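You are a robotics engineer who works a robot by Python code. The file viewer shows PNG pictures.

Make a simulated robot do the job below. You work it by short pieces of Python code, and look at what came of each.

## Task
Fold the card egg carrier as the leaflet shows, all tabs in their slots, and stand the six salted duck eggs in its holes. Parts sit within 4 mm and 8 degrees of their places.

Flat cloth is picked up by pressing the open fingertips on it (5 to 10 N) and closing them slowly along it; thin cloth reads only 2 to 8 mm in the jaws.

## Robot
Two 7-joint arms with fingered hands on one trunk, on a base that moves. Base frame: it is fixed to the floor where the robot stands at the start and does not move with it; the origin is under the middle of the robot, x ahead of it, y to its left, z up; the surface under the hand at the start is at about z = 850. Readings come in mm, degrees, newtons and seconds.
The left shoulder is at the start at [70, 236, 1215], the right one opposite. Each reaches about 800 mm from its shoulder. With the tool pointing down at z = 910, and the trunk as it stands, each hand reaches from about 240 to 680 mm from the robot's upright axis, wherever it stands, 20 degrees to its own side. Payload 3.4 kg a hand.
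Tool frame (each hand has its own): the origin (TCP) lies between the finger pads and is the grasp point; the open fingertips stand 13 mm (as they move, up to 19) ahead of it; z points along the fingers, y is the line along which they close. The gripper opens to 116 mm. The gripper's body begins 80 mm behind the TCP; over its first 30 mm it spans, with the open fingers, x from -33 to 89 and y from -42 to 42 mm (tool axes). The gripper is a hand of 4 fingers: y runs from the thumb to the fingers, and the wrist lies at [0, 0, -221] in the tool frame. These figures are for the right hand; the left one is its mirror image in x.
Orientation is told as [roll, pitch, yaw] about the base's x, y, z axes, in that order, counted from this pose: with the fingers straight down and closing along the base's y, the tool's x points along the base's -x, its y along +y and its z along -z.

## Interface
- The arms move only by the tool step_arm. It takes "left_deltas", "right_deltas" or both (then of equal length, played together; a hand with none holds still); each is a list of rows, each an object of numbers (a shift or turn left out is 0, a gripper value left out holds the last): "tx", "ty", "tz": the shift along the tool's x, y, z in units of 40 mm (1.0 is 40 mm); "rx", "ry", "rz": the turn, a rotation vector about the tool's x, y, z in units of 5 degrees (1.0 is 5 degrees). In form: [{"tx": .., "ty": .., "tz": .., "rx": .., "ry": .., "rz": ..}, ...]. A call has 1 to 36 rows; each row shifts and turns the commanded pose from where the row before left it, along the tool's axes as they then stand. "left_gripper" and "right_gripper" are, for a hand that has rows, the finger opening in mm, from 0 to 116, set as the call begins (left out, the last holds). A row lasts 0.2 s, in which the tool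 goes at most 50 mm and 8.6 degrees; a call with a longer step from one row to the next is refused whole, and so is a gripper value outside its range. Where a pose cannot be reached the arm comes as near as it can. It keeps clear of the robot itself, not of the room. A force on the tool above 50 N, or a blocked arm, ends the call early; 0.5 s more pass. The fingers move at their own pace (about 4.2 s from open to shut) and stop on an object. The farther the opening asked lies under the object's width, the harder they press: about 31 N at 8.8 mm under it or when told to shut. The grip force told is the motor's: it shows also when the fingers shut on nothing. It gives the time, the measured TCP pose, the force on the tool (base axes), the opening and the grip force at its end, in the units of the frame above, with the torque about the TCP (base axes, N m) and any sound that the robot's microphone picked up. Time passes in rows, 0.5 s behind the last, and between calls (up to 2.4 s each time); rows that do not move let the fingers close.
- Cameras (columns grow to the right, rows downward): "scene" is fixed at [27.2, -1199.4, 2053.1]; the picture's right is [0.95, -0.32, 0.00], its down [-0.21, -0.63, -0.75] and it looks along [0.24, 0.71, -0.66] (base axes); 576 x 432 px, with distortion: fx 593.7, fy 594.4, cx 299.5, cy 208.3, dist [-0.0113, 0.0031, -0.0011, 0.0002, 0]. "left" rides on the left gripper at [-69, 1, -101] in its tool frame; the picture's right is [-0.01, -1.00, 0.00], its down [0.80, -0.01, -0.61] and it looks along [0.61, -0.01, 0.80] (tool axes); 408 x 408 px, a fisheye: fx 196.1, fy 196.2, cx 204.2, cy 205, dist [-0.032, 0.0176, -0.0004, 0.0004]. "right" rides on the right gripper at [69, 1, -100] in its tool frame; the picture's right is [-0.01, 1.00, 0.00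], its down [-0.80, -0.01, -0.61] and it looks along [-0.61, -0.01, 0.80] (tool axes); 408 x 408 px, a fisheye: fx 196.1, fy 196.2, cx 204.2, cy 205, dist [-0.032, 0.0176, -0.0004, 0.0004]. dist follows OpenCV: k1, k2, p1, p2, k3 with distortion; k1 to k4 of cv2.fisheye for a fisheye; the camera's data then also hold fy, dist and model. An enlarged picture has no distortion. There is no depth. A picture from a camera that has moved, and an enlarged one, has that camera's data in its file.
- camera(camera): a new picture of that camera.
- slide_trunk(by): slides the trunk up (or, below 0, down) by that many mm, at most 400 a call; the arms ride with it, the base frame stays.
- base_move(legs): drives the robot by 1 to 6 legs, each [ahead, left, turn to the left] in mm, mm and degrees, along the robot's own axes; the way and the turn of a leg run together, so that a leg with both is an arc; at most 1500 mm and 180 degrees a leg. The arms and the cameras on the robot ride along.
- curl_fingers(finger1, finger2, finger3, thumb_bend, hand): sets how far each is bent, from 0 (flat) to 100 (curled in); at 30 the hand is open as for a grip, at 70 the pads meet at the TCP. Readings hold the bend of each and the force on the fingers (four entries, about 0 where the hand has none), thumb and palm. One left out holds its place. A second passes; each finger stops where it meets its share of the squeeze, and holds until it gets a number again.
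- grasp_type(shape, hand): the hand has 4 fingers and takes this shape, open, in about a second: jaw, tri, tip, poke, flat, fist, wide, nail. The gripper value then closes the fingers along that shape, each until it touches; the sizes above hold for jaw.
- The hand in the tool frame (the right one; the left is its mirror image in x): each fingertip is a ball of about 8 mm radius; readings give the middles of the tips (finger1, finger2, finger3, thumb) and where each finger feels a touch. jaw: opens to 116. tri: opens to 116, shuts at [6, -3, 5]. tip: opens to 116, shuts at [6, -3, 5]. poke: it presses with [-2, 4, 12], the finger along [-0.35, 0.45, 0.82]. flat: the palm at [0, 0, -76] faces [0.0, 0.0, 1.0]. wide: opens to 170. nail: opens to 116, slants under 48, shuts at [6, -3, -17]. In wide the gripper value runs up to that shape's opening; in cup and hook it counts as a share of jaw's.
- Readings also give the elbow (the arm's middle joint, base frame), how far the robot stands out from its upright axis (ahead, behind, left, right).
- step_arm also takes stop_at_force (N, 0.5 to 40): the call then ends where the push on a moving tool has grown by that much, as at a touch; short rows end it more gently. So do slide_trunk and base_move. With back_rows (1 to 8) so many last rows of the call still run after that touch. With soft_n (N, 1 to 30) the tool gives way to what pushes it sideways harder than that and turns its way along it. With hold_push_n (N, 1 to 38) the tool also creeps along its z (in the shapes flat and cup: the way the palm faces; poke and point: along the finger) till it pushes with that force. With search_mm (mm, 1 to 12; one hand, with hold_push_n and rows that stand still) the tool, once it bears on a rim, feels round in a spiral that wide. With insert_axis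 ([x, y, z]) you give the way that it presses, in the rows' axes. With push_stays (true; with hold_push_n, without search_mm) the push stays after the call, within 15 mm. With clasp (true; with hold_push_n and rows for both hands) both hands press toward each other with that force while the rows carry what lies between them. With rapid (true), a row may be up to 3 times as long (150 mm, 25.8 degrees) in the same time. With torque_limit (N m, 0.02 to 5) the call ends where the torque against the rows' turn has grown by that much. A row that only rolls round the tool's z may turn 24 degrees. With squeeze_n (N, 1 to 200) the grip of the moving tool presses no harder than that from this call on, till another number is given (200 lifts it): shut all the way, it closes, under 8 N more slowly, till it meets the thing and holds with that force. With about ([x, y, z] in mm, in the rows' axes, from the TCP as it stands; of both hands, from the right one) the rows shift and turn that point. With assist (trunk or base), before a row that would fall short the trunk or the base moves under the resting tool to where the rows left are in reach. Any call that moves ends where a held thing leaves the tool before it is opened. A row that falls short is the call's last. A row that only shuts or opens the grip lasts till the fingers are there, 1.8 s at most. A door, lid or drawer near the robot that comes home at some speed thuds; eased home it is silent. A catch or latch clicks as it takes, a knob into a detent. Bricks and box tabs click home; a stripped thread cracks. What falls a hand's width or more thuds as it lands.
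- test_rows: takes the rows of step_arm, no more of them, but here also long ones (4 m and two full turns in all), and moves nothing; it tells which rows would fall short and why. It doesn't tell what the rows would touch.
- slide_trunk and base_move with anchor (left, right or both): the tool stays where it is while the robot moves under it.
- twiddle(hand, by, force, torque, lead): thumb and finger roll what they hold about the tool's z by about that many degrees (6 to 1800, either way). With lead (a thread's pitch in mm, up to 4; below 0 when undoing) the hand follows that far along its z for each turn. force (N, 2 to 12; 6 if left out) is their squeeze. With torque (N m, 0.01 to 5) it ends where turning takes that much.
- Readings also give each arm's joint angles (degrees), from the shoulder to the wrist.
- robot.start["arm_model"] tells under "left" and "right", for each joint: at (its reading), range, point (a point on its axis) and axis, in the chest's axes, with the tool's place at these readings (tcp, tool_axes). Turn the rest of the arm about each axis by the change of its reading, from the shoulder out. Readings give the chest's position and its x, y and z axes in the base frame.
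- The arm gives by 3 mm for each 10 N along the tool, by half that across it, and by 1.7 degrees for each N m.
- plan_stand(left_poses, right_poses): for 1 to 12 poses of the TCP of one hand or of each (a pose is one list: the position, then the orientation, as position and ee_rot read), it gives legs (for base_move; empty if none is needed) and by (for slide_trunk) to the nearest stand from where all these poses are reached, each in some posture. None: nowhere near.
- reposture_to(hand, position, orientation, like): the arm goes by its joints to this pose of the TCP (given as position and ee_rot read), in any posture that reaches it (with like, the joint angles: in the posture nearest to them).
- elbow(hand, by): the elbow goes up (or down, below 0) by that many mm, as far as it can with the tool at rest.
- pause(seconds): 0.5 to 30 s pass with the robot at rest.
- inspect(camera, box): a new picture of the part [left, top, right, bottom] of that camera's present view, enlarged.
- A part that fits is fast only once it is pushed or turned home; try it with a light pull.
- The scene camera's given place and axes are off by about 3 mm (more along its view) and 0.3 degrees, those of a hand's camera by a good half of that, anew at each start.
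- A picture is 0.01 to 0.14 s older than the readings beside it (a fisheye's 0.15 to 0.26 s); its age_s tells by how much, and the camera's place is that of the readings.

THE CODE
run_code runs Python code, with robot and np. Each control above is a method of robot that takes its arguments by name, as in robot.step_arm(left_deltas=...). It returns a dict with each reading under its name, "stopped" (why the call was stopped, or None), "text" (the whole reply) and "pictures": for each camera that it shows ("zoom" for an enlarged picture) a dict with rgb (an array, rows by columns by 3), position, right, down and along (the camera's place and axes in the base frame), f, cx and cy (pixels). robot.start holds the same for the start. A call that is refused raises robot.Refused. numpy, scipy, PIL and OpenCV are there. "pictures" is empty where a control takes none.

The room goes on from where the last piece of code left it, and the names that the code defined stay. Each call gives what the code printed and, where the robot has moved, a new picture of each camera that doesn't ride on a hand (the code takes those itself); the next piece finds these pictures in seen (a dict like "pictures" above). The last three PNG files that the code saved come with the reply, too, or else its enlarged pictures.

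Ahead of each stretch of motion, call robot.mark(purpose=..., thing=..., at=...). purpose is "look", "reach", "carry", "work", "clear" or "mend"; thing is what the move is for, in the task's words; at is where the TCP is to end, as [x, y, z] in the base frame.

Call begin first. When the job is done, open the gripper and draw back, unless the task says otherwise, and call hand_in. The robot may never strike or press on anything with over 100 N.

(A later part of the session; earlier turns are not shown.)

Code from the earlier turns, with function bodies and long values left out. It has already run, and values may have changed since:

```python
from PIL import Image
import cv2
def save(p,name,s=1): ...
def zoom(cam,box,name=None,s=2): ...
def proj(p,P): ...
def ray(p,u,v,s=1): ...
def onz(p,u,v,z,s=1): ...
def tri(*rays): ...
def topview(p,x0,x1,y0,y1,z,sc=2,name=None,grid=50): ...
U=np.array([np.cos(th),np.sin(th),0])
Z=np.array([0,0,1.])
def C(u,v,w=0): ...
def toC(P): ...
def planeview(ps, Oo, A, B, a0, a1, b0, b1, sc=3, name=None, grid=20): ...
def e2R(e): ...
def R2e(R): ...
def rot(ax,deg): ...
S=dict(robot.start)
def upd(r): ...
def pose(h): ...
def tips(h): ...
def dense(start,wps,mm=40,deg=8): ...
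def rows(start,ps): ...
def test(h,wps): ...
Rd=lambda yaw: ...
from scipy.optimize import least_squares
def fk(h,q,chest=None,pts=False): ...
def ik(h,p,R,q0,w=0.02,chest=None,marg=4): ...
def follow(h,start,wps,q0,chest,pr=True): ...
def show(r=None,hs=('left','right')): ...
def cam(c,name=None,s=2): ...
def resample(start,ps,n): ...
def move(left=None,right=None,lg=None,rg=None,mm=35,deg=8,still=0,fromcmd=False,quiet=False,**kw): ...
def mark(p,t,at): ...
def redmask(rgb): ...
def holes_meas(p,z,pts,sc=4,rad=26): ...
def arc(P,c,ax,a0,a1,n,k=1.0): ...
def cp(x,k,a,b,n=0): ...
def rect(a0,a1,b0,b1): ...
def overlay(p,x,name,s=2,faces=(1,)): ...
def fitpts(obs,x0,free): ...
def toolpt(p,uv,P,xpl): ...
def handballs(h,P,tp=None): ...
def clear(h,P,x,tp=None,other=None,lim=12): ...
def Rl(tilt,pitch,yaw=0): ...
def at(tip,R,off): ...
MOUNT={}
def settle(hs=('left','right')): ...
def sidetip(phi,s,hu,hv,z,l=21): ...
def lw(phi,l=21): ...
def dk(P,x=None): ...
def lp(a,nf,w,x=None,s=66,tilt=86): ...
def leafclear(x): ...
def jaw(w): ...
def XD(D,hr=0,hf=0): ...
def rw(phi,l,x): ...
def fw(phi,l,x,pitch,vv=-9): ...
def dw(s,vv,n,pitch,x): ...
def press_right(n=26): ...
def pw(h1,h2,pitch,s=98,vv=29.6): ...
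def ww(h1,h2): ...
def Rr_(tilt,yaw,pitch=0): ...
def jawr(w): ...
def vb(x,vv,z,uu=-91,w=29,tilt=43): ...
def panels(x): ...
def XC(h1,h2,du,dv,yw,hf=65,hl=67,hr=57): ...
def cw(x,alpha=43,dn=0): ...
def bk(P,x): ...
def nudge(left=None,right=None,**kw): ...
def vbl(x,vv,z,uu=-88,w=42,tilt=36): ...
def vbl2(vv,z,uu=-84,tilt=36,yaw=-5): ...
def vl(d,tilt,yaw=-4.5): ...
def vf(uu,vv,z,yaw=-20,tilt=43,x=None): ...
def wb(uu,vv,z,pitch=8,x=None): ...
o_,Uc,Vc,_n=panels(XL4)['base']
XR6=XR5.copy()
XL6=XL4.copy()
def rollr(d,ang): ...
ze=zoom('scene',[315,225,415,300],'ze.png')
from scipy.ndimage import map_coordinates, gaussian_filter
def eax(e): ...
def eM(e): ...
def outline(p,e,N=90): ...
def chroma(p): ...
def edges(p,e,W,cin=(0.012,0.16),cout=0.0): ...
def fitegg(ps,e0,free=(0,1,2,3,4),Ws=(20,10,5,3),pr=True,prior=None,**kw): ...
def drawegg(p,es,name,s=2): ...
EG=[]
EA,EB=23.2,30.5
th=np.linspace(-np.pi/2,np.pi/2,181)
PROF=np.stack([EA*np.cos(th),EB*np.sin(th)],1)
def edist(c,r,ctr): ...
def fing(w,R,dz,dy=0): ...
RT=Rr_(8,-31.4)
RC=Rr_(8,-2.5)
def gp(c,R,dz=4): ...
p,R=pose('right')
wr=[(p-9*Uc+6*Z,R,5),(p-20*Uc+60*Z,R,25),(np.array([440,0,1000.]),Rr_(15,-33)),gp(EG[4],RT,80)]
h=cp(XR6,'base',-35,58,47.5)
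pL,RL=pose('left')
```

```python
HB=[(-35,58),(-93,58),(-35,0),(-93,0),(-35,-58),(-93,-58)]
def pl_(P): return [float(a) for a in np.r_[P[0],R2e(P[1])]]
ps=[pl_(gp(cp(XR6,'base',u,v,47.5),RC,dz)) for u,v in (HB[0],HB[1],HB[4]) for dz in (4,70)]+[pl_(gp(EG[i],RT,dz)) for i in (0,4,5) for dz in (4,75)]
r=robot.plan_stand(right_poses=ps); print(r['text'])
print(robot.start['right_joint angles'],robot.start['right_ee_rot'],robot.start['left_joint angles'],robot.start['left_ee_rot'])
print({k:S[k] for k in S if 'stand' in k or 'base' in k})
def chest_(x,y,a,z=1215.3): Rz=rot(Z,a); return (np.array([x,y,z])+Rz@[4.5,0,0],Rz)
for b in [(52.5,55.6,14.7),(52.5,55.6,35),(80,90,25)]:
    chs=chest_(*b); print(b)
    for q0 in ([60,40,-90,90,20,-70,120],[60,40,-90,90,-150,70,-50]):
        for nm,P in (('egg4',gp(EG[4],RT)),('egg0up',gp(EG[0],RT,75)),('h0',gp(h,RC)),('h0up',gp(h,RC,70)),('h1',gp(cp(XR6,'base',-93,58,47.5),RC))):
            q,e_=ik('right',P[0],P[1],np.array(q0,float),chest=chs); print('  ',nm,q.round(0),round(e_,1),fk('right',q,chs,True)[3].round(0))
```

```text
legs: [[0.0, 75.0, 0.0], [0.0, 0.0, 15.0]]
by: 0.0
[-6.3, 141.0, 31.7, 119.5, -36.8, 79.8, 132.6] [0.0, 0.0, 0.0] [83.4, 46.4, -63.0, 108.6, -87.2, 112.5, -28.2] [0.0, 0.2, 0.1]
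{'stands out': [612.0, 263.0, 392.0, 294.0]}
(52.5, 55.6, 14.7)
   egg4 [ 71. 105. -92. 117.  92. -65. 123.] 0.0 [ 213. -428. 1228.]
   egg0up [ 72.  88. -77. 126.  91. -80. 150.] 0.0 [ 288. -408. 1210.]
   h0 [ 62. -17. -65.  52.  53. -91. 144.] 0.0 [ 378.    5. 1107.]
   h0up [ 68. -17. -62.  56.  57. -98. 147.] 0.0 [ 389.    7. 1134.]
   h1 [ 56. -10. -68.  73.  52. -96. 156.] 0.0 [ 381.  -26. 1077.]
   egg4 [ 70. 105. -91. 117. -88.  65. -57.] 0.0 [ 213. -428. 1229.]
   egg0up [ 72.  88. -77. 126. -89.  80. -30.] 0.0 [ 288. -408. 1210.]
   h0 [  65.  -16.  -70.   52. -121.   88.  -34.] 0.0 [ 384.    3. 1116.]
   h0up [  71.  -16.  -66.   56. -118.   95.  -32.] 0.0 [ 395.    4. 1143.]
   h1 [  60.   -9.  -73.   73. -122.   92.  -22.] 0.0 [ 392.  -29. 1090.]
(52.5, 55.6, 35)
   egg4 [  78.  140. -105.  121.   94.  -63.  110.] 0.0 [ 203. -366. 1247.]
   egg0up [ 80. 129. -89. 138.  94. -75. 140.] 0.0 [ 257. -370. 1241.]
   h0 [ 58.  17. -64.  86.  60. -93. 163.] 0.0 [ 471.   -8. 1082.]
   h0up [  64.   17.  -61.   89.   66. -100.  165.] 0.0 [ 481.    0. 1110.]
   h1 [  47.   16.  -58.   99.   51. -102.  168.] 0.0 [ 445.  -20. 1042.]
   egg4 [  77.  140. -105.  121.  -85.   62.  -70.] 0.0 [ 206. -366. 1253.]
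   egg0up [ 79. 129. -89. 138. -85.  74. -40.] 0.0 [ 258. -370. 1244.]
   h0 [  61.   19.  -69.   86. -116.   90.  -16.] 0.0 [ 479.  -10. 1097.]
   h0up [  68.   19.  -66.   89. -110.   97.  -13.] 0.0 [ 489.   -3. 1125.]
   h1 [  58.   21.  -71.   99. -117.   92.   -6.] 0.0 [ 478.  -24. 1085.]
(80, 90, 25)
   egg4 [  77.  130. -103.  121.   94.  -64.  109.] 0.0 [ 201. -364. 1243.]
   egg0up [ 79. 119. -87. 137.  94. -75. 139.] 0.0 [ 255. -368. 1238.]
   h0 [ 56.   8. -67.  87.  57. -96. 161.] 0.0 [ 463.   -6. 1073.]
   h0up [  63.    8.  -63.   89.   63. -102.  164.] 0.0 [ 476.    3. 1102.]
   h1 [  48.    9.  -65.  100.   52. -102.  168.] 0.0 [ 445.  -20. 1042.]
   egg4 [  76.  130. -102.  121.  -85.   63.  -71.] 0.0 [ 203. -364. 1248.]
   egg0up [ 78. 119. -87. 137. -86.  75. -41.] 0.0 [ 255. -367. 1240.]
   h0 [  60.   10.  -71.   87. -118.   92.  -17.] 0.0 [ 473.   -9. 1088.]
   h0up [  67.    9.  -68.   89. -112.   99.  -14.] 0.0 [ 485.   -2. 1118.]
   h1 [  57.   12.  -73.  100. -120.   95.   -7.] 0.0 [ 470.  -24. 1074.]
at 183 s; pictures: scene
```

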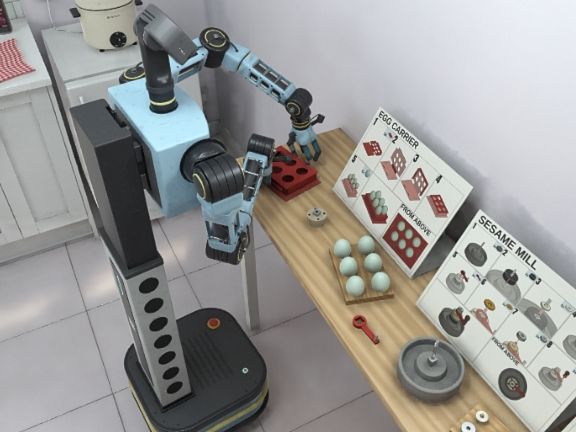

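```python
zs=zoom('scene',[90,240,346,432],'zs.png')
for b in [(33,128,29.7),(25,160,20),(15,190,14.7),(30,140,24)]:
    chs=chest_(*b); print(b)
    for yawc,yawt in ((-2.5,-31.4),):
      for q0 in ([60,40,-90,90,20,-70,120],[60,40,-90,90,-150,70,-50]):
        for nm,P in (('egg4',gp(EG[4],RT)),('egg5',gp(EG[5],RT,75)),('egg0up',gp(EG[0],RT,75)),('mid',(np.array([480,0,980.]),Rr_(8,-20))),('h0',gp(h,RC)),('h5up',gp(cp(XR6,'base',-93,-58,47.5),RC,70))):
            q,e_=ik('right',P[0],P[1],np.array(q0,float),chest=chs); print('  ',nm,q.round(0),round(e_,1),fk('right',q,chs,True)[3].round(0))
```

```text
(33, 128, 29.7)
   egg4 [  84.  130. -105.  106.   97.  -69.  100.] 0.0 [ 189. -316. 1224.]
   egg5 [ 89. 120. -93.  93.  98. -84. 100.] 0.0 [ 240. -315. 1216.]
   egg0up [ 82. 124. -90. 125.  96. -77. 128.] 0.0 [ 222. -316. 1234.]
   mid [ 76. 101. -81. 136.  93. -78. 150.] 0.0 [ 327. -292. 1226.]
   h0 [ 57.  25. -66.  94.  64. -93. 159.] 0.0 [ 453.   -8. 1086.]
   h5up [ 66.  54. -68. 123.  81. -91. 164.] 0.0 [ 462. -138. 1151.]
   egg4 [  82.  130. -104.  106.  -82.   68.  -81.] 0.0 [ 192. -315. 1229.]
   egg5 [ 87. 120. -93.  93. -81.  83. -80.] 0.0 [ 240. -315. 1220.]
   egg0up [ 81. 124. -89. 125. -83.  77. -53.] 0.0 [ 223. -316. 1237.]
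   mid [ 76. 101. -80. 136. -87.  78. -30.] 0.0 [ 327. -291. 1227.]
   h0 [  61.   26.  -70.   94. -113.   90.  -19.] 0.0 [ 460.   -9. 1099.]
   h5up [ 68.  55. -71. 123. -98.  90. -16.] 0.0 [ 463. -138. 1156.]
(25, 160, 20)
   egg4 [  80.  113. -100.   98.  100.  -69.   99.] 0.0 [ 190. -312. 1224.]
   egg5 [ 80. 102. -87.  83. 101. -83.  97.] 0.0 [ 241. -304. 1222.]
   egg0up [ 79. 107. -85. 116.  97. -78. 126.] 0.0 [ 218. -308. 1228.]
   mid [ 73.  87. -76. 127.  92. -82. 145.] 0.0 [ 305. -279. 1210.]
   h0 [ 58.  16. -67.  88.  62. -94. 152.] 0.0 [ 412.   -2. 1084.]
   h5up [ 65.  45. -67. 116.  80. -95. 156.] 0.0 [ 419. -132. 1136.]
   egg4 [ 78. 112. -99.  97. -80.  68. -81.] 0.0 [ 191. -312. 1227.]
   egg5 [ 79. 102. -86.  83. -79.  83. -83.] 0.0 [ 241. -304. 1223.]
   egg0up [ 78. 107. -84. 116. -83.  78. -54.] 0.0 [ 218. -308. 1229.]
   mid [ 73.  87. -76. 127. -88.  82. -35.] 0.0 [ 305. -279. 1210.]
   h0 [  62.   17.  -71.   88. -114.   91.  -27.] 0.0 [ 419.   -5. 1097.]
   h5up [ 68.  45. -70. 116. -99.  93. -24.] 0.0 [ 421. -133. 1145.]
(15, 190, 14.7)
   egg4 [ 75. 101. -95.  88. 102. -70.  95.] 0.0 [ 189. -291. 1220.]
   egg5 [ 72.  89. -77.  71.  99. -86.  93.] 0.0 [ 244. -277. 1213.]
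   egg0up [ 76.  97. -81. 108.  97. -80. 122.] 0.0 [ 209. -288. 1221.]
   mid [ 71.  81. -73. 120.  92. -84. 140.] 0.0 [ 280. -259. 1200.]
   h0 [ 59.  13. -67.  85.  63. -94. 146.] 0.0 [ 385.    5. 1085.]
   h5up [ 65.  42. -67. 112.  80. -96. 149.] 0.0 [ 385. -124. 1134.]
   egg4 [ 74. 101. -94.  88. -77.  70. -85.] 0.0 [ 190. -291. 1221.]
   egg5 [ 72.  89. -77.  71. -81.  86. -87.] 0.0 [ 244. -277. 1213.]
   egg0up [ 75.  97. -81. 108. -83.  80. -58.] 0.0 [ 209. -288. 1222.]
   mid [ 71.  81. -73. 120. -88.  84. -40.] 0.0 [ 280. -259. 1201.]
   h0 [  62.   14.  -71.   85. -113.   91.  -32.] 0.0 [ 392.    2. 1098.]
   h5up [ 68.  42. -70. 112. -99.  94. -30.] 0.0 [ 387. -126. 1143.]
(30, 140, 24)
   egg4 [  82.  120. -103.  103.   98.  -68.  101.] 0.0 [ 190. -321. 1225.]
   egg5 [ 84. 110. -91.  89. 100. -83. 100.] 0.0 [ 240. -317. 1221.]
   egg0up [ 80. 114. -87. 121.  96. -78. 128.] 0.0 [ 223. -319. 1231.]
   mid [ 74.  92. -77. 131.  92. -80. 149.] 0.0 [ 321. -289. 1216.]
   h0 [ 58.  18. -66.  89.  62. -94. 155.] 0.0 [ 429.   -5. 1083.]
   h5up [ 65.  47. -67. 119.  80. -94. 160.] 0.0 [ 441. -135. 1139.]
   egg4 [  80.  120. -102.  103.  -81.   67.  -79.] 0.0 [ 191. -321. 1229.]
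   egg5 [ 83. 110. -90.  89. -80.  82. -80.] 0.0 [ 241. -317. 1224.]
   egg0up [ 79. 114. -86. 121. -83.  77. -52.] 0.0 [ 224. -319. 1233.]
   mid [ 74.  92. -77. 131. -88.  80. -31.] 0.0 [ 321. -289. 1216.]
   h0 [  62.   19.  -71.   89. -114.   91.  -24.] 0.0 [ 437.   -7. 1097.]
   h5up [ 68.  48. -70. 119. -99.  92. -20.] 0.0 [ 442. -136. 1147.]
at 183 s; pictures: zs.png
```

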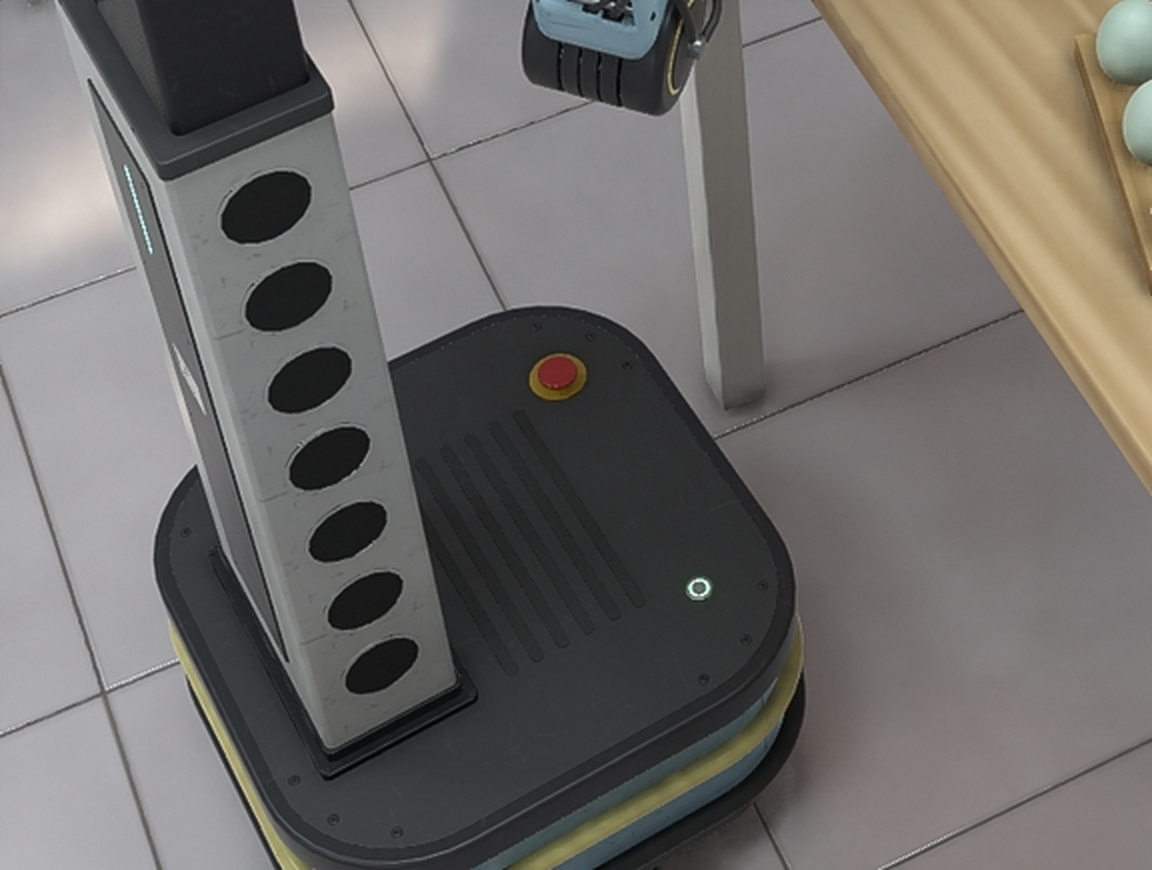

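```python
legp=[onz(zs,u,v,0,2) for u,v in ((708,384),(724,409),(765,397))]; print(np.round(legp))
for b in [(52.5,55.6,14.7),(33,128,29.7),(25,145,24)]:
    print(b,[(rot(Z,b[2]).T@(q-[b[0],b[1],0]))[:2].round(0) for q in legp])
for zz in (230,260,290):
    print(zz,[(rot(Z,14.7).T@(onz(zs,u,v,zz,2)-[52.5,55.6,0]))[:2].round(0) for u,v in ((717,439),(440,335),(620,797),(205,730))])
print([(rot(Z,14.7).T@(onz(zs,u,v,40,2)-[52.5,55.6,0]))[:2].round(0) for u,v in ((804,715),(700,830),(215,760))])
p,R=pose('right')
for wps in ([(p-9*Uc+6*Z,R),(p-15*Uc+55*Z-20*Vc,R),(np.array([430,60,975.]),Rr_(28,-20))],
            [(p-9*Uc+6*Z,R),(p-15*Uc+55*Z-20*Vc,R),(np.array([440,60,975.]),Rr_(30,-15)),(np.array([450,-150,975.]),Rr_(20,-15)),(np.array([440,-420,975.]),Rr_(8,-40))]):
    test('right',wps)
```

```text
[[309. 358.   0.]
 [316. 325.   0.]
 [356. 326.   0.]]
(52.5, 55.6, 14.7) [array([324., 227.]), array([323., 193.]), array([362., 184.])]
(33, 128, 29.7) [array([353.,  63.]), array([343.,  31.]), array([379.,  12.])]
(25, 145, 24) [array([346.,  79.]), array([338.,  46.]), array([376.,  30.])]
230 [array([228.,  13.]), array([ 82., 238.]), array([  10., -227.]), array([-226.,   -8.])]
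260 [array([219.,  -7.]), array([ 75., 214.]), array([   4., -244.]), array([-228.,  -28.])]
290 [array([209., -27.]), array([ 68., 190.]), array([  -1., -260.]), array([-230.,  -48.])]
[array([ 211., -144.]), array([  88., -186.]), array([-218.,   86.])]
right every row is in reach
right fingertips at the last pose, as now bent (base frame): [[451.0, 44.0, 958.0], [413.0, 40.0, 959.0], [410.0, 81.0, 980.0], [448.0, 85.0, 980.0]]
right every row is in reach
right fingertips at the last pose, as now bent (base frame): [[457.0, -445.0, 970.0], [420.0, -436.0, 971.0], [432.0, -392.0, 977.0], [469.0, -401.0, 977.0]]
at 183 s; pictures: scene
```

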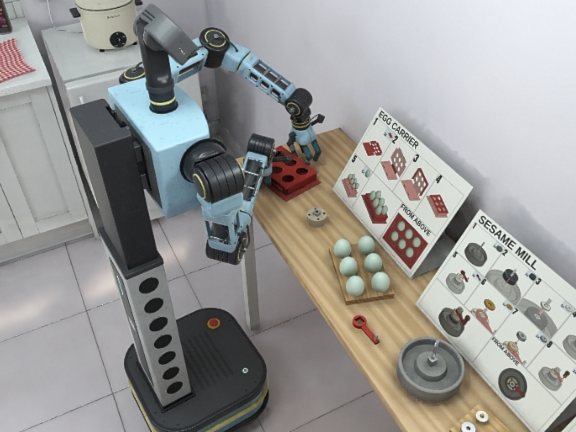

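```python
RT=Rr_(-8,-31.4+90); RC=Rr_(-8,-2.5+90)
ps=[pl_(gp(cp(XR6,'base',u,v,47.5),RC,dz)) for u,v in (HB[0],HB[1],HB[5]) for dz in (4,70)]+[pl_(gp(EG[i],RT,dz)) for i in (0,4,5) for dz in (4,75)]
r=robot.plan_stand(right_poses=ps); print(r['text'])
B0=(52.5,55.6,14.7); B1=(22,142,26.7)
chs=chest_(*B1)
for nm,P in (('egg4',gp(EG[4],RT)),('egg5',gp(EG[5],RT,75)),('egg0up',gp(EG[0],RT,75)),('mid',(np.array([480,0,980.]),Rr_(-8,70))),('h0',gp(h,RC)),('h1',gp(cp(XR6,'base',-93,58,47.5),RC)),('h5up',gp(cp(XR6,'base',-93,-58,47.5),RC,70))):
    q,e_=ik('right',P[0],P[1],np.array([60,40,-90,90,60,-70,40.]),chest=chs); print('  ',nm,q.round(0),round(e_,1),fk('right',q,chs,True)[3].round(0))
def back(P):
    Q=rot(Z,B0[2]-B1[2]); return (Q@(P[0]-[B1[0],B1[1],0])+[B0[0],B0[1],0],Q@P[1])
park=(cp(XL6,'base',-150,225,100),Rl(35,45,0)); pp=back(park); print(bk(pp[0],XL6),R2e(pp[1]))
c=park[0]+park[1]@MOUNT['left'][0]; d=cp(XL6,'base',-64,0,45)-c; print(bk(c,XL6).round(0),(d@(park[1]@MOUNT['left'][1])/np.linalg.norm(d)).round(2))
p,R=pose('right'); pL,RL=pose('left')
wr=[(p-9*Uc+5*Z,R,5),(p-15*Uc+55*Z-15*Vc,R,25),(np.array([450,40,985.]),rot(Z,-35)@rot(U,28)@rot(Z,35)@Rr_(0,10)),gp(EG[0],RT,80)]
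wl=[(pL+8*Uc+5*Z,RL,5),(pL+10*Uc+50*Z,RL,25),pp]
test('right',wr+[gp(EG[0],RT)]); test('left',wl)
dl=dense((pL,RL),wl,35,8); dr=dense((p,R),wr,35,8); print(len(dl),len(dr))
dl+= [dl[-1]]*(len(dr)-len(dl))
for a,b in zip(dl,dr): print(bk(a[0],XL6).round(0),bk(b[0],XR6).round(0),clear('left',a,XL6,jaw(42),handballs('right',b),25),'|',clear('right',b,XR6,jawr(40),None,15))
```

```text
legs: [[0.0, 75.0, 0.0], [0.0, 0.0, 15.0]]
by: 0.0
   egg4 [ 69. 127. -98. 113.  89. -55.  20.] 0.0 [ 180. -308. 1261.]
   egg5 [ 76. 118. -87. 101.  92. -73.  17.] 0.0 [ 216. -309. 1242.]
   egg0up [ 74. 119. -84. 130.  85. -74.  47.] 0.0 [ 213. -309. 1249.]
   mid [ 73.  95. -78. 138.  80. -83.  67.] 0.0 [ 323. -279. 1220.]
   h0 [ 69.  22. -82.  95.  63. -90.  76.] 0.0 [ 449.    7. 1127.]
   h1 [ 67.  25. -83. 108.  61. -93.  86.] 0.0 [ 447.   -7. 1116.]
   h5up [ 74.  50. -78. 125.  73. -94.  78.] 0.0 [ 449. -120. 1166.]
[-125.1   53.4  100. ] [-35. -45.  12.]
[-160.  283.  208.] [ 0.4 -0.4  0.8]
right every row is in reach
right fingertips at the last pose, as now bent (base frame): [[524.0, -137.0, 899.0], [520.0, -175.0, 901.0], [475.0, -169.0, 895.0], [479.0, -132.0, 894.0]]
left left hand would fall short: row 3 (row 3: joint 4 at its end (1 is at the shoulder); short by 7.0 mm and 2.0 degrees; the last pose is in reach with the trunk moved by 50.0 mm; with assist the robot looks for a place from which the rows are in reach)
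left fingertips at the last pose, as now bent (base frame): [[408.0, 315.0, 951.0], [381.0, 310.0, 924.0], [369.0, 258.0, 947.0], [394.0, 264.0, 975.0]]
11 21
[25. -2. 26.] [-145.   20.   32.] base:f3_d0.0 9.5 wall:f3_d0.3 -4.9 deck:f3_d0.3 -4.9 table:f3_d0.0 11.7 | base:f1_d0.0 3.9 deck:f4_d0.0 3.8 front:f1_d0.0 2.8 table:f2_d0.0 5.3
[29. -2. 29.] [-148.   20.   34.] base:f3_d0.0 13.4 wall:f3_d0.3 -0.4 deck:f3_d0.3 -0.4 table:f3_d0.0 14.2 | base:f1_d0.0 5.6 deck:f4_d0.0 5.5 front:f1_d0.0 5.8 table:f2_d0.0 7.0
[30. -2. 51.] [-151.   20.   36.] wall:f3_d0.0 7.9 deck:f3_d0.0 7.9 | base:f1_d0.0 7.3 deck:f4_d0.0 7.2 front:f4_d0.0 8.7 table:f2_d0.0 8.6
[31. -2. 74.] [-153.   15.   52.]  | deck:f1_d0.0 11.1 front:f1_d0.0 11.1
[ 9.  6. 77.] [-155.   10.   69.]  | 
[-13.  14.  81.] [-157.    5.   86.]  | 
[-36.  22.  85.] [-156.  -25.   93.] other:palm 23.3 | 
[-58.  30.  89.] [-155.  -54.  100.] other:f3_d1.0 18.8 | 
[-80.  38.  92.] [-154.  -83.  107.]  | 
[-103.   46.   96.] [-154. -113.  114.]  | 
[-125.   53.  100.] [-153. -142.  121.]  | 
[-125.   53.  100.] [-152. -171.  128.]  | 
[-125.   53.  100.] [-151. -200.  135.]  | 
[-125.   53.  100.] [-155. -225.  134.]  | 
[-125.   53.  100.] [-158. -250.  133.]  | 
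[-125.   53.  100.] [-161. -274.  132.]  | 
[-125.   53.  100.] [-165. -299.  131.]  | 
[-125.   53.  100.] [-168. -324.  130.]  | 
[-125.   53.  100.] [-171. -348.  130.]  | 
[-125.   53.  100.] [-175. -373.  129.]  | 
[-125.   53.  100.] [-178. -397.  128.]  |
at 183 s; pictures: scene
```

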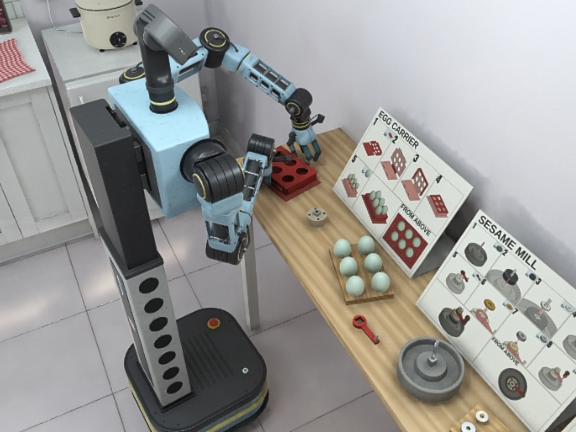

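```python
park=(cp(XL6,'base',-125,228,100),Rl(40,28,18)); pp=back(park)
c=park[0]+park[1]@MOUNT['left'][0]; d=cp(XL6,'base',-64,0,45)-c; print(bk(c,XL6).round(0),(d@(park[1]@MOUNT['left'][1])/np.linalg.norm(d)).round(2))
wr[-1]=gp(EG[4][:3]+[-3,0,0],RT,70)
wl=[(pL+8*Uc+5*Z,RL,4),(pL+10*Uc+50*Z,RL,18),pp+(11,)]
test('right',wr+[gp(EG[4],RT)]); 
r=robot.test_rows(left_deltas=rows((pL,RL),[w[:2] for w in wl])); print(r['text']); assert 'every row' in r['text']
dl=dense((pL,RL),wl,35,8); dr=dense((p,R),wr,40,8); n=max(len(dl),len(dr)); print(len(dl),len(dr))
dl+=[dl[-1]]*(n-len(dl)); dr+=[dr[-1]]*(n-len(dr))
for a,b in list(zip(dl,dr))[5:]:
    s=clear('left',a,XL6,jaw(42),handballs('right',b),25)+clear('right',b,XR6,jawr(54),None,15)
    if s: print(s)
mark('clear','egg carrier',dr[5][0])
r=upd(robot.step_arm(left_deltas=rows((pL,RL),dl[:6]),right_deltas=rows((p,R),dr[:6]))); show(r)
zc=zoom('scene',[240,140,330,208],'zc.png'); pr=cam('right','r.png'); pl=cam('left','l.png')
```

```text
[-123.  299.  201.] [ 0.5 -0.2  0.9]
right every row is in reach
right fingertips at the last pose, as now bent (base frame): [[508.0, -271.0, 901.0], [504.0, -309.0, 902.0], [459.0, -304.0, 896.0], [462.0, -266.0, 895.0]]
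every row is in reach
left fingertips at the last pose, as now bent (base frame): [[423.0, 326.0, 941.0], [394.0, 310.0, 924.0], [401.0, 262.0, 956.0], [430.0, 279.0, 975.0]]
20 21
stopped: None t 184.5
{"left joints allow a turn about the tool's z of": [140.0, -200.0], "right joints allow a turn about the tool's z of": [0.0, -360.0]}
left C [67.6 14.4 72.2] rot [0.4, -7.7, 21.0] F(uvz) [-0.3  1.1  0.3] M [0.0, -0.01, -0.02] w 42.6 gf 0.1 ff [0.0, 0.0, 0.0, 0.0, 0.0, 0.0]
right C [-124.4   27.6   82.4] rot [-31.5, 0.1, 169.2] F(uvz) [ 0.6 -0.3 -0.6] M [-0.01, 0.0, 0.01] w 29.6 gf 0.0 ff [0.0, 0.0, 0.1, 0.1, 0.0, 0.0]
at 184 s; pictures: scene, zc.png, r.png, l.png
```

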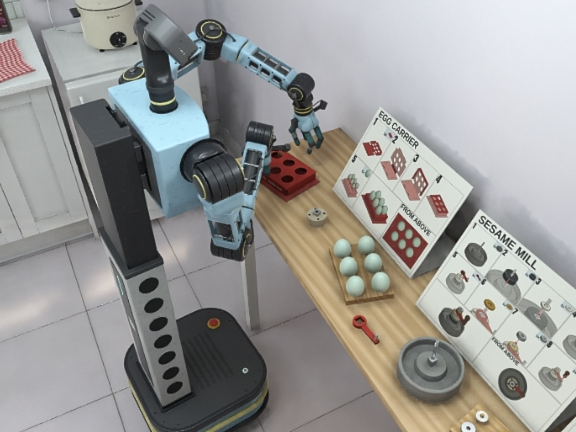

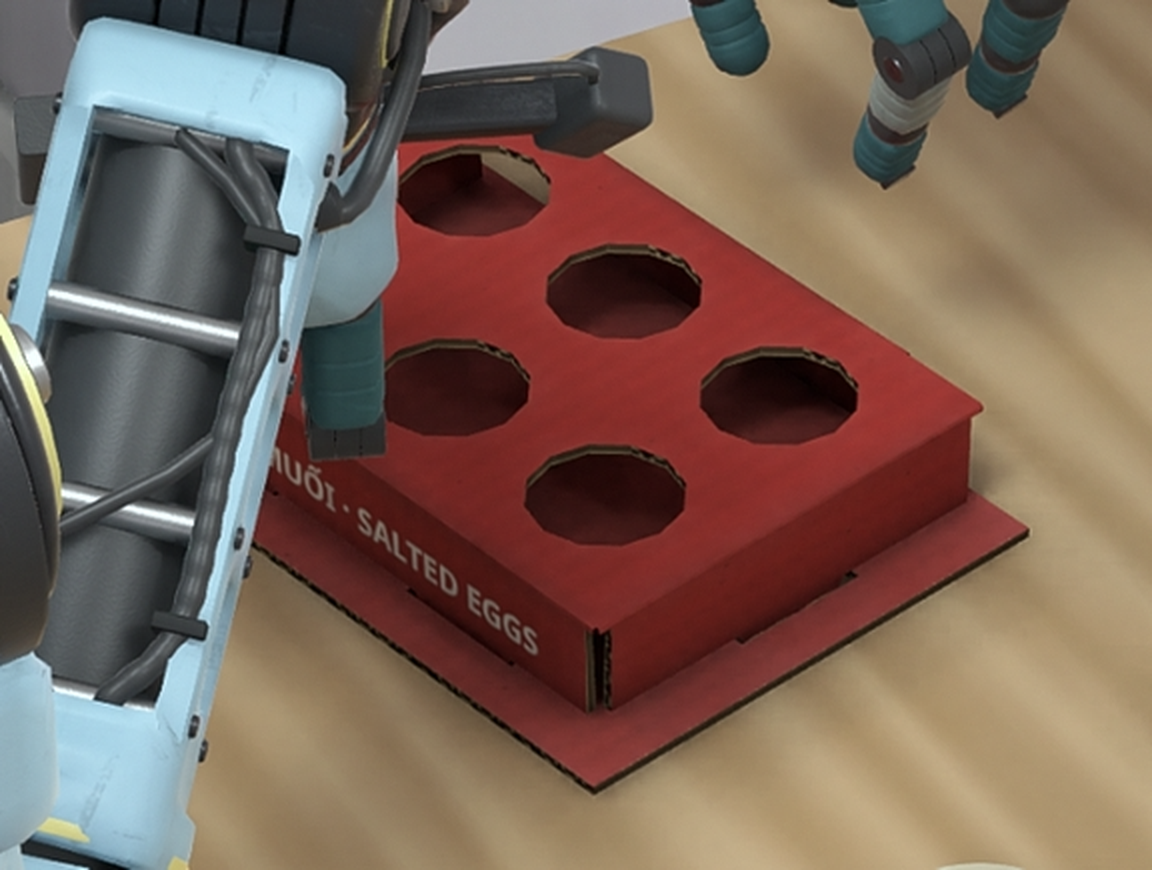

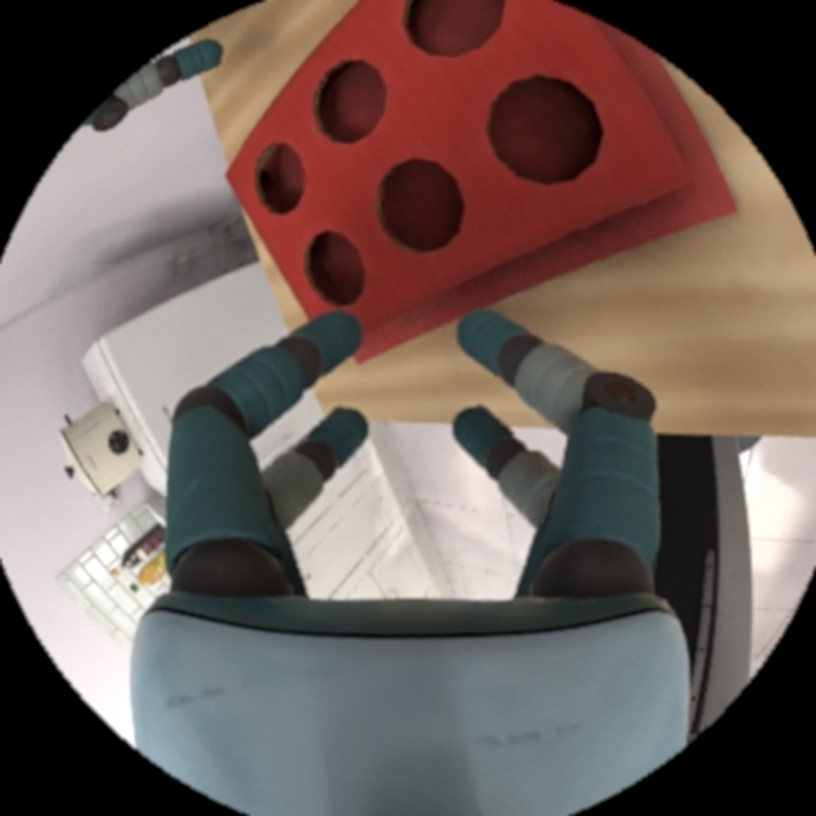

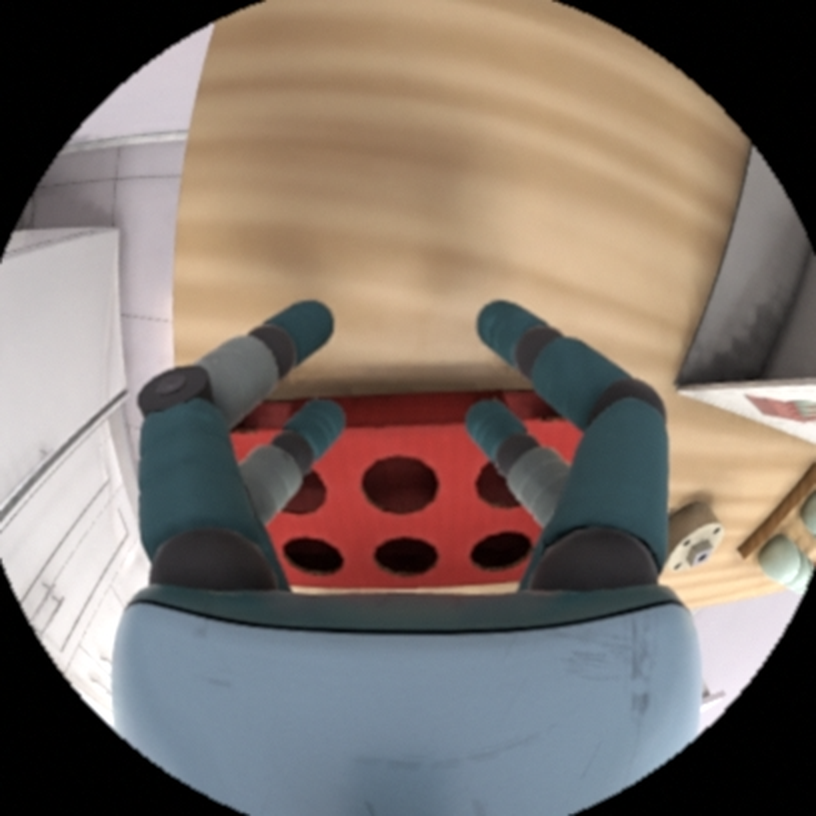

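```python
pr_card=pr; settle()
mark('reach','first egg',dr[-1][0])
r=upd(robot.step_arm(left_deltas=rows(pose('left'),dl[6:]),right_deltas=rows(pose('right'),dr[6:]),right_gripper=54)); show(r); settle()
print(S['right_joint angles'],S['right_elbow'],pose('right')[0],dr[-1][0])
def boxfor(p,e,m=1.35,mn=30):
    uv=outline(p,e); c=(uv.max(0)+uv.min(0))/2; H,W=np.asarray(p['rgb']).shape[:2]; hh=max((uv.max(0)-uv.min(0)).max()/2*m,mn); hw=hh*W/H
    c=np.clip(c,[hw,hh],[W-hw,H-hh]); return [int(c[0]-hw),int(c[1]-hh),int(c[0]+hw),int(c[1]+hh)]
pr=cam('right'); drawegg(pr,EG,'r.png'); ze2=zoom('scene',[315,225,415,300],'ze.png')
```

```text
stopped: None t 188.5
{"left joints allow a turn about the tool's z of": [180.0, -180.0], "right joints allow a turn about the tool's z of": [140.0, -210.0]}
left C [-60.6  74.  100.7] rot [-39.6, -28.1, 30.0] F(uvz) [-0.4 -1.7 -0.3] M [0.01, 0.01, 0.01] w 42.6 gf 0.0 ff [0.1, 0.1, 0.0, 0.1, 0.0, 0.0]
right C [-240.7 -487.   116.6] rot [8.0, 0.1, -97.5] F(uvz) [-0.4 -0.2  0.7] M [0.0, -0.01, 0.0] w 53.3 gf 0.1 ff [0.0, 0.0, 0.0, 0.0, 0.0, 0.0]
[-37.2, 54.9, 46.6, 131.3, 66.2, -103.6, 34.7] [175.0, -401.7, 1090.1] [ 471.9 -289.6  968.8] [ 476.9 -287.3  968. ]
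at 189 s; pictures: scene, r.png, ze.png
```

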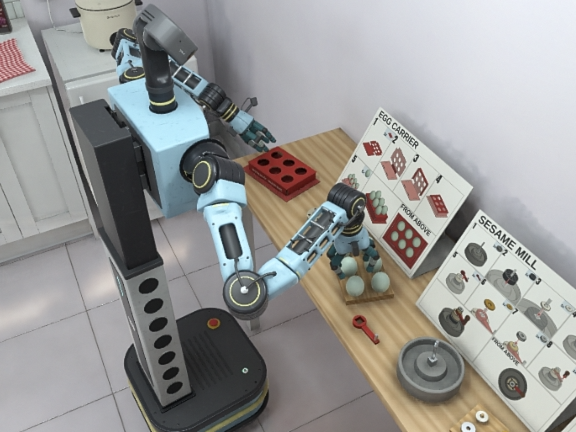

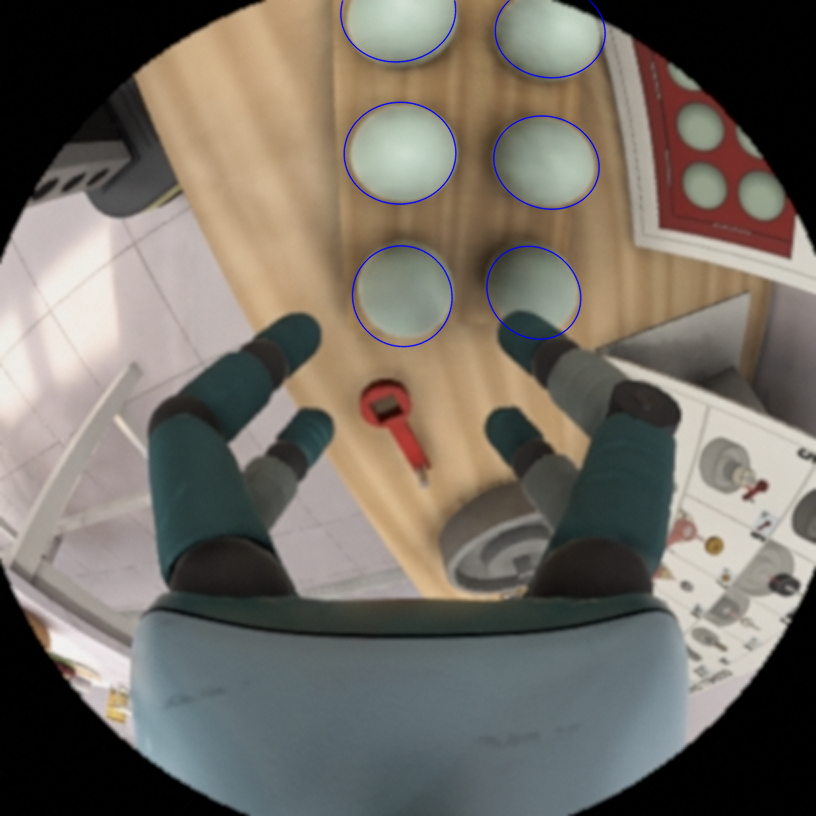

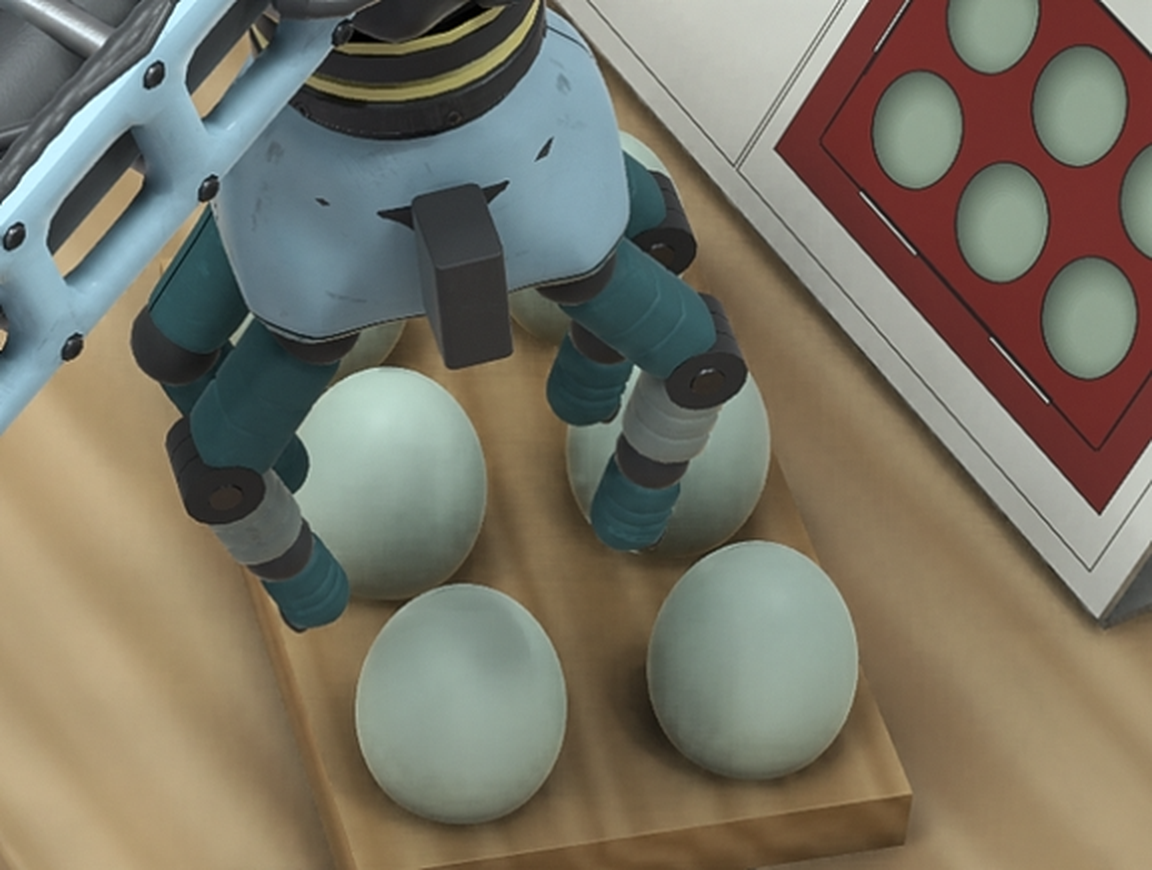

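```python
ER=[]
for i in (4,2,3,5):
    z_=zoom('right',boxfor(pr,EG[i]))
    e0=EG[i].copy(); e0[5:]=EA,EB
    e=fitegg([z_],e0,free=(0,1,2),Ws=(25,10,6,5)); ER.append(e); print('  diff',(e-EG[i])[:3].round(1))
    if i==4: drawegg(z_,[e],'e4.png')
zt=zoom('right',[125,120,285,280])
im=cv2.resize(np.asarray(zt['rgb']).astype(np.uint8),None,fx=2,fy=2,interpolation=cv2.INTER_CUBIC)
print(S['right_fingertips'])
for t in tips('right'):
    uv=(outline(zt,np.r_[t,0,0,8,8])+.5)*2-.5; cv2.polylines(im,[np.round(uv*16).astype(np.int32)],True,(255,255,0),1,cv2.LINE_AA,4)
Image.fromarray(im).save('t.png')
im=cv2.resize(np.asarray(ze2['rgb']).astype(np.uint8),None,fx=2,fy=2,interpolation=cv2.INTER_CUBIC)
for t in tips('right'):
    uv=(outline(ze2,np.r_[t,0,0,8,8])+.5)*2-.5; cv2.polylines(im,[np.round(uv*16).astype(np.int32)],True,(255,255,0),1,cv2.LINE_AA,4)
Image.fromarray(im).save('t2.png')
```

```text
egg [ 484.1 -288.3  884.3    0.     0.    23.2   30.5] n [46] res 0.05
  diff [ 3.5 -0.9 -8.7]
egg [ 492.4 -221.   884.7    0.     0.    23.2   30.5] n [81] res 0.06
  diff [ 3.1 -0.8 -8.3]
egg [ 560.3 -229.5  883.9    0.     0.    23.2   30.5] n [58] res 0.06
  diff [ 3.9 -0.5 -9.1]
egg [ 523.9 -277.2  928.8    0.     0.    23.2   30.5] n [22] res 0.25
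  diff [-23.8  18.9  35.8]
[[18.2, 36.0, 3.6], [-19.0, 33.7, 4.9], [-19.1, -35.5, 4.6], [19.3, -34.6, 5.6]]
at 189 s; pictures: e4.png, t.png, t2.png
```

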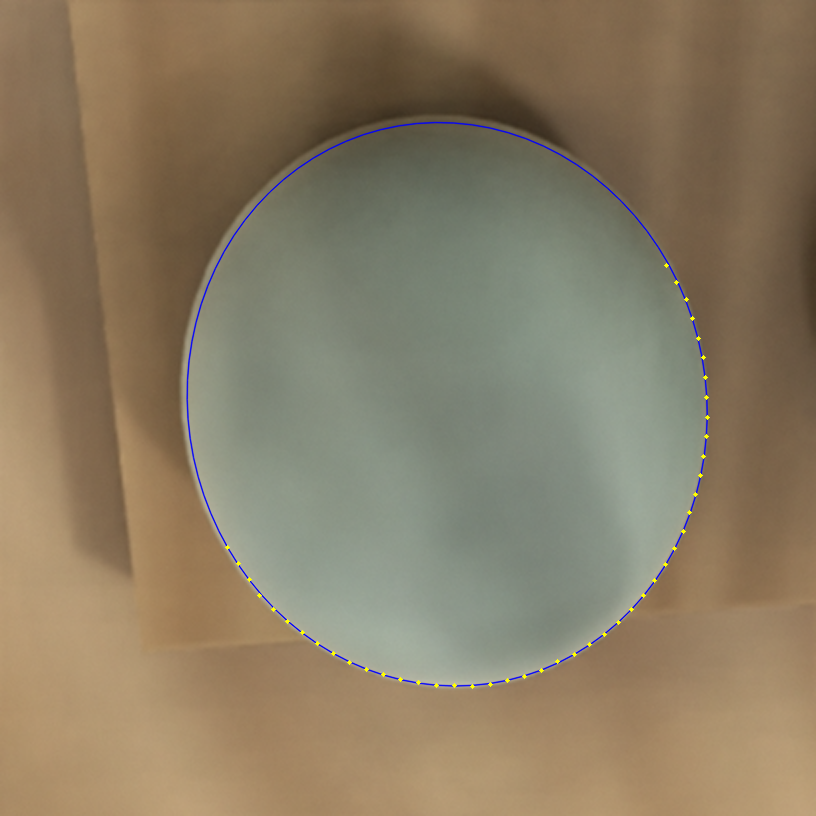

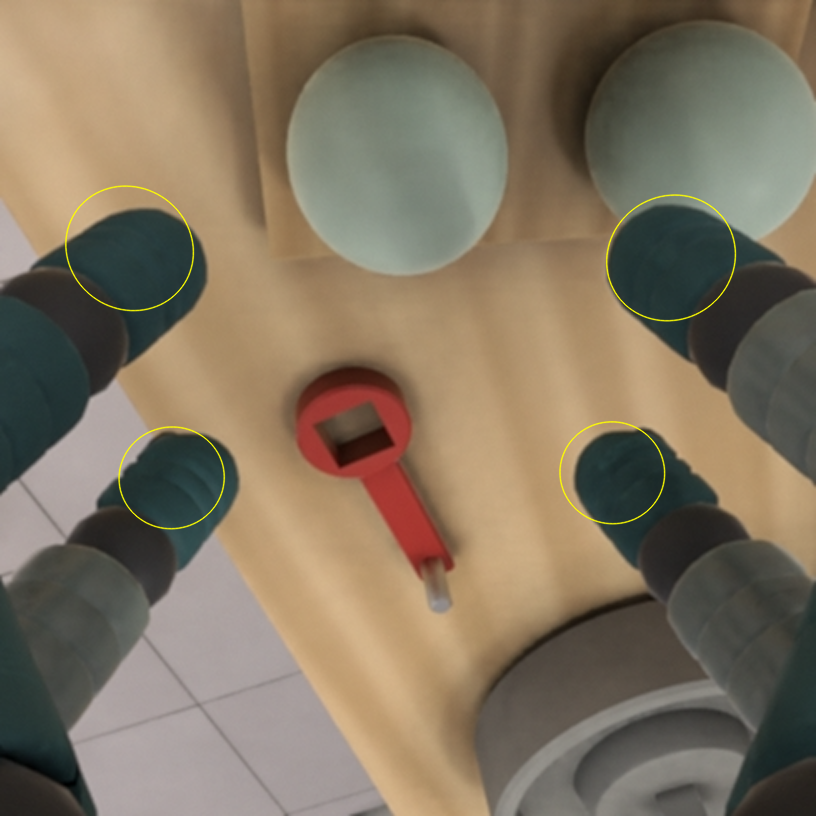

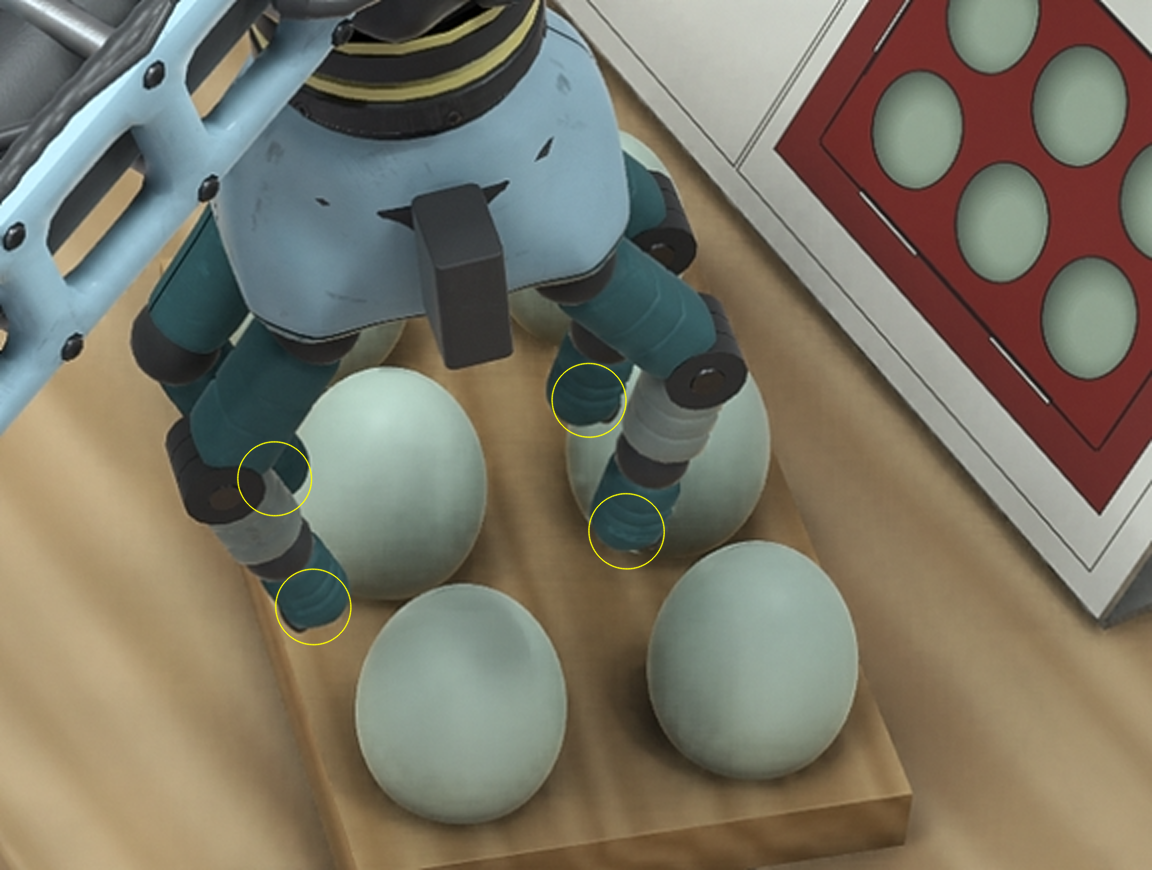

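```python
def edges(p,e,W,mode=None,**kw):
    if '_g' not in p: p['_g']=gaussian_filter(np.asarray(p['rgb']).astype(float),(0.7,0.7,0))
    im=p['_g']; uv=outline(p,e); t=np.roll(uv,-1,0)-np.roll(uv,1,0); n=np.stack([t[:,1],-t[:,0]],1); n/=np.linalg.norm(n,axis=1)[:,None]
    if ((uv-uv.mean(0))*n).sum()<0: n=-n
    s=np.arange(-W-4,W+4.01,0.25); out=[]; H,Wd=im.shape[:2]; k=16
    for q,m in zip(uv,n):
        P=q+s[:,None]*m
        if P.min()<0 or P[:,0].max()>Wd-1 or P[:,1].max()>H-1: continue
        v=np.stack([map_coordinates(im[...,j],[P[:,1],P[:,0]],order=1) for j in range(3)],1); r=(v[:,1]-v[:,0])/(v[:,1]+v[:,0]+1)
        ri,ro=r[:-2*k],r[2*k:]; ok=(ri>-0.07)&(ri<0.15)&(ro<-0.055)&(ri-ro>0.035)&(v[:-2*k,1]>55)
        d=v[k-4:-k-4]-v[k+4:len(v)-k+4]; g=(np.linalg.norm(d,axis=1)+2*(d[:,1]-d[:,0]))*ok; i=g.argmax()
        if g[i]>8 and 0<i<len(g)-1 and ok[i-1] and ok[i+1]: out.append(P[i+k])
    return np.array(out).reshape(-1,2)
BIAS=np.array([1.0,-1.2,0.5])   # tool-frame correction of what the right camera measures
def see_egg(c,name=None,free=(0,1,2),tilt=(0,0)):
    pr=cam('right'); e0=np.r_[c[:3],tilt,EA,EB]; z_=zoom('right',boxfor(pr,e0))
    e=fitegg([z_],e0,free=(0,1),Ws=(30,15),pr=False); z_['_E']=[]
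    e=fitegg([z_],e,free=free,Ws=(12,6,4))
    if name: drawegg(z_,[e],name)
    return e[:3]+pose('right')[1]@BIAS
c=see_egg(ER[0]); print(c)
c=np.array([482.5,-286.5,887.5]); g=gp(c,RT)
mark('reach','first egg',g[0])
r=move(right=[(g[0]+35*Z,RT,22),g+(14,)],quiet=True); settle(); show(r,('right',))
c2=see_egg(c,'e4.png'); p,R=pose('right'); print(c2,'tool',(R.T@(c2-p)).round(1),'need',(gp(c2,RT)[0]-p).round(1))
ze2=zoom('scene',[325,255,385,300],'ze.png')
```

```text
egg [ 483.7 -287.3  886.     0.     0.    23.2   30.5] n [90] res 0.05
[ 482.7 -286.1  885.3]
stopped: None t 190.5
{"right joints allow a turn about the tool's z of": [160.0, -210.0]}
right C [-229.8 -486.6   45. ] rot [8.07, -0.0, -97.42] F(uvz) [0.3 0.3 0.4] M [0.01, -0.01, 0.01] w 53.3 gf 0.1 ff [0.0, 0.1, 0.0, 0.0, 0.0, 0.0]
egg [ 483.4 -286.8  885.4    0.     0.    23.2   30.5] n [80] res 0.10
[ 482.4 -285.7  884.8] tool [-0.9 -2.9 12. ] need [-2.  -0.7 -3.3]
at 191 s; pictures: scene, e4.png, ze.png
```

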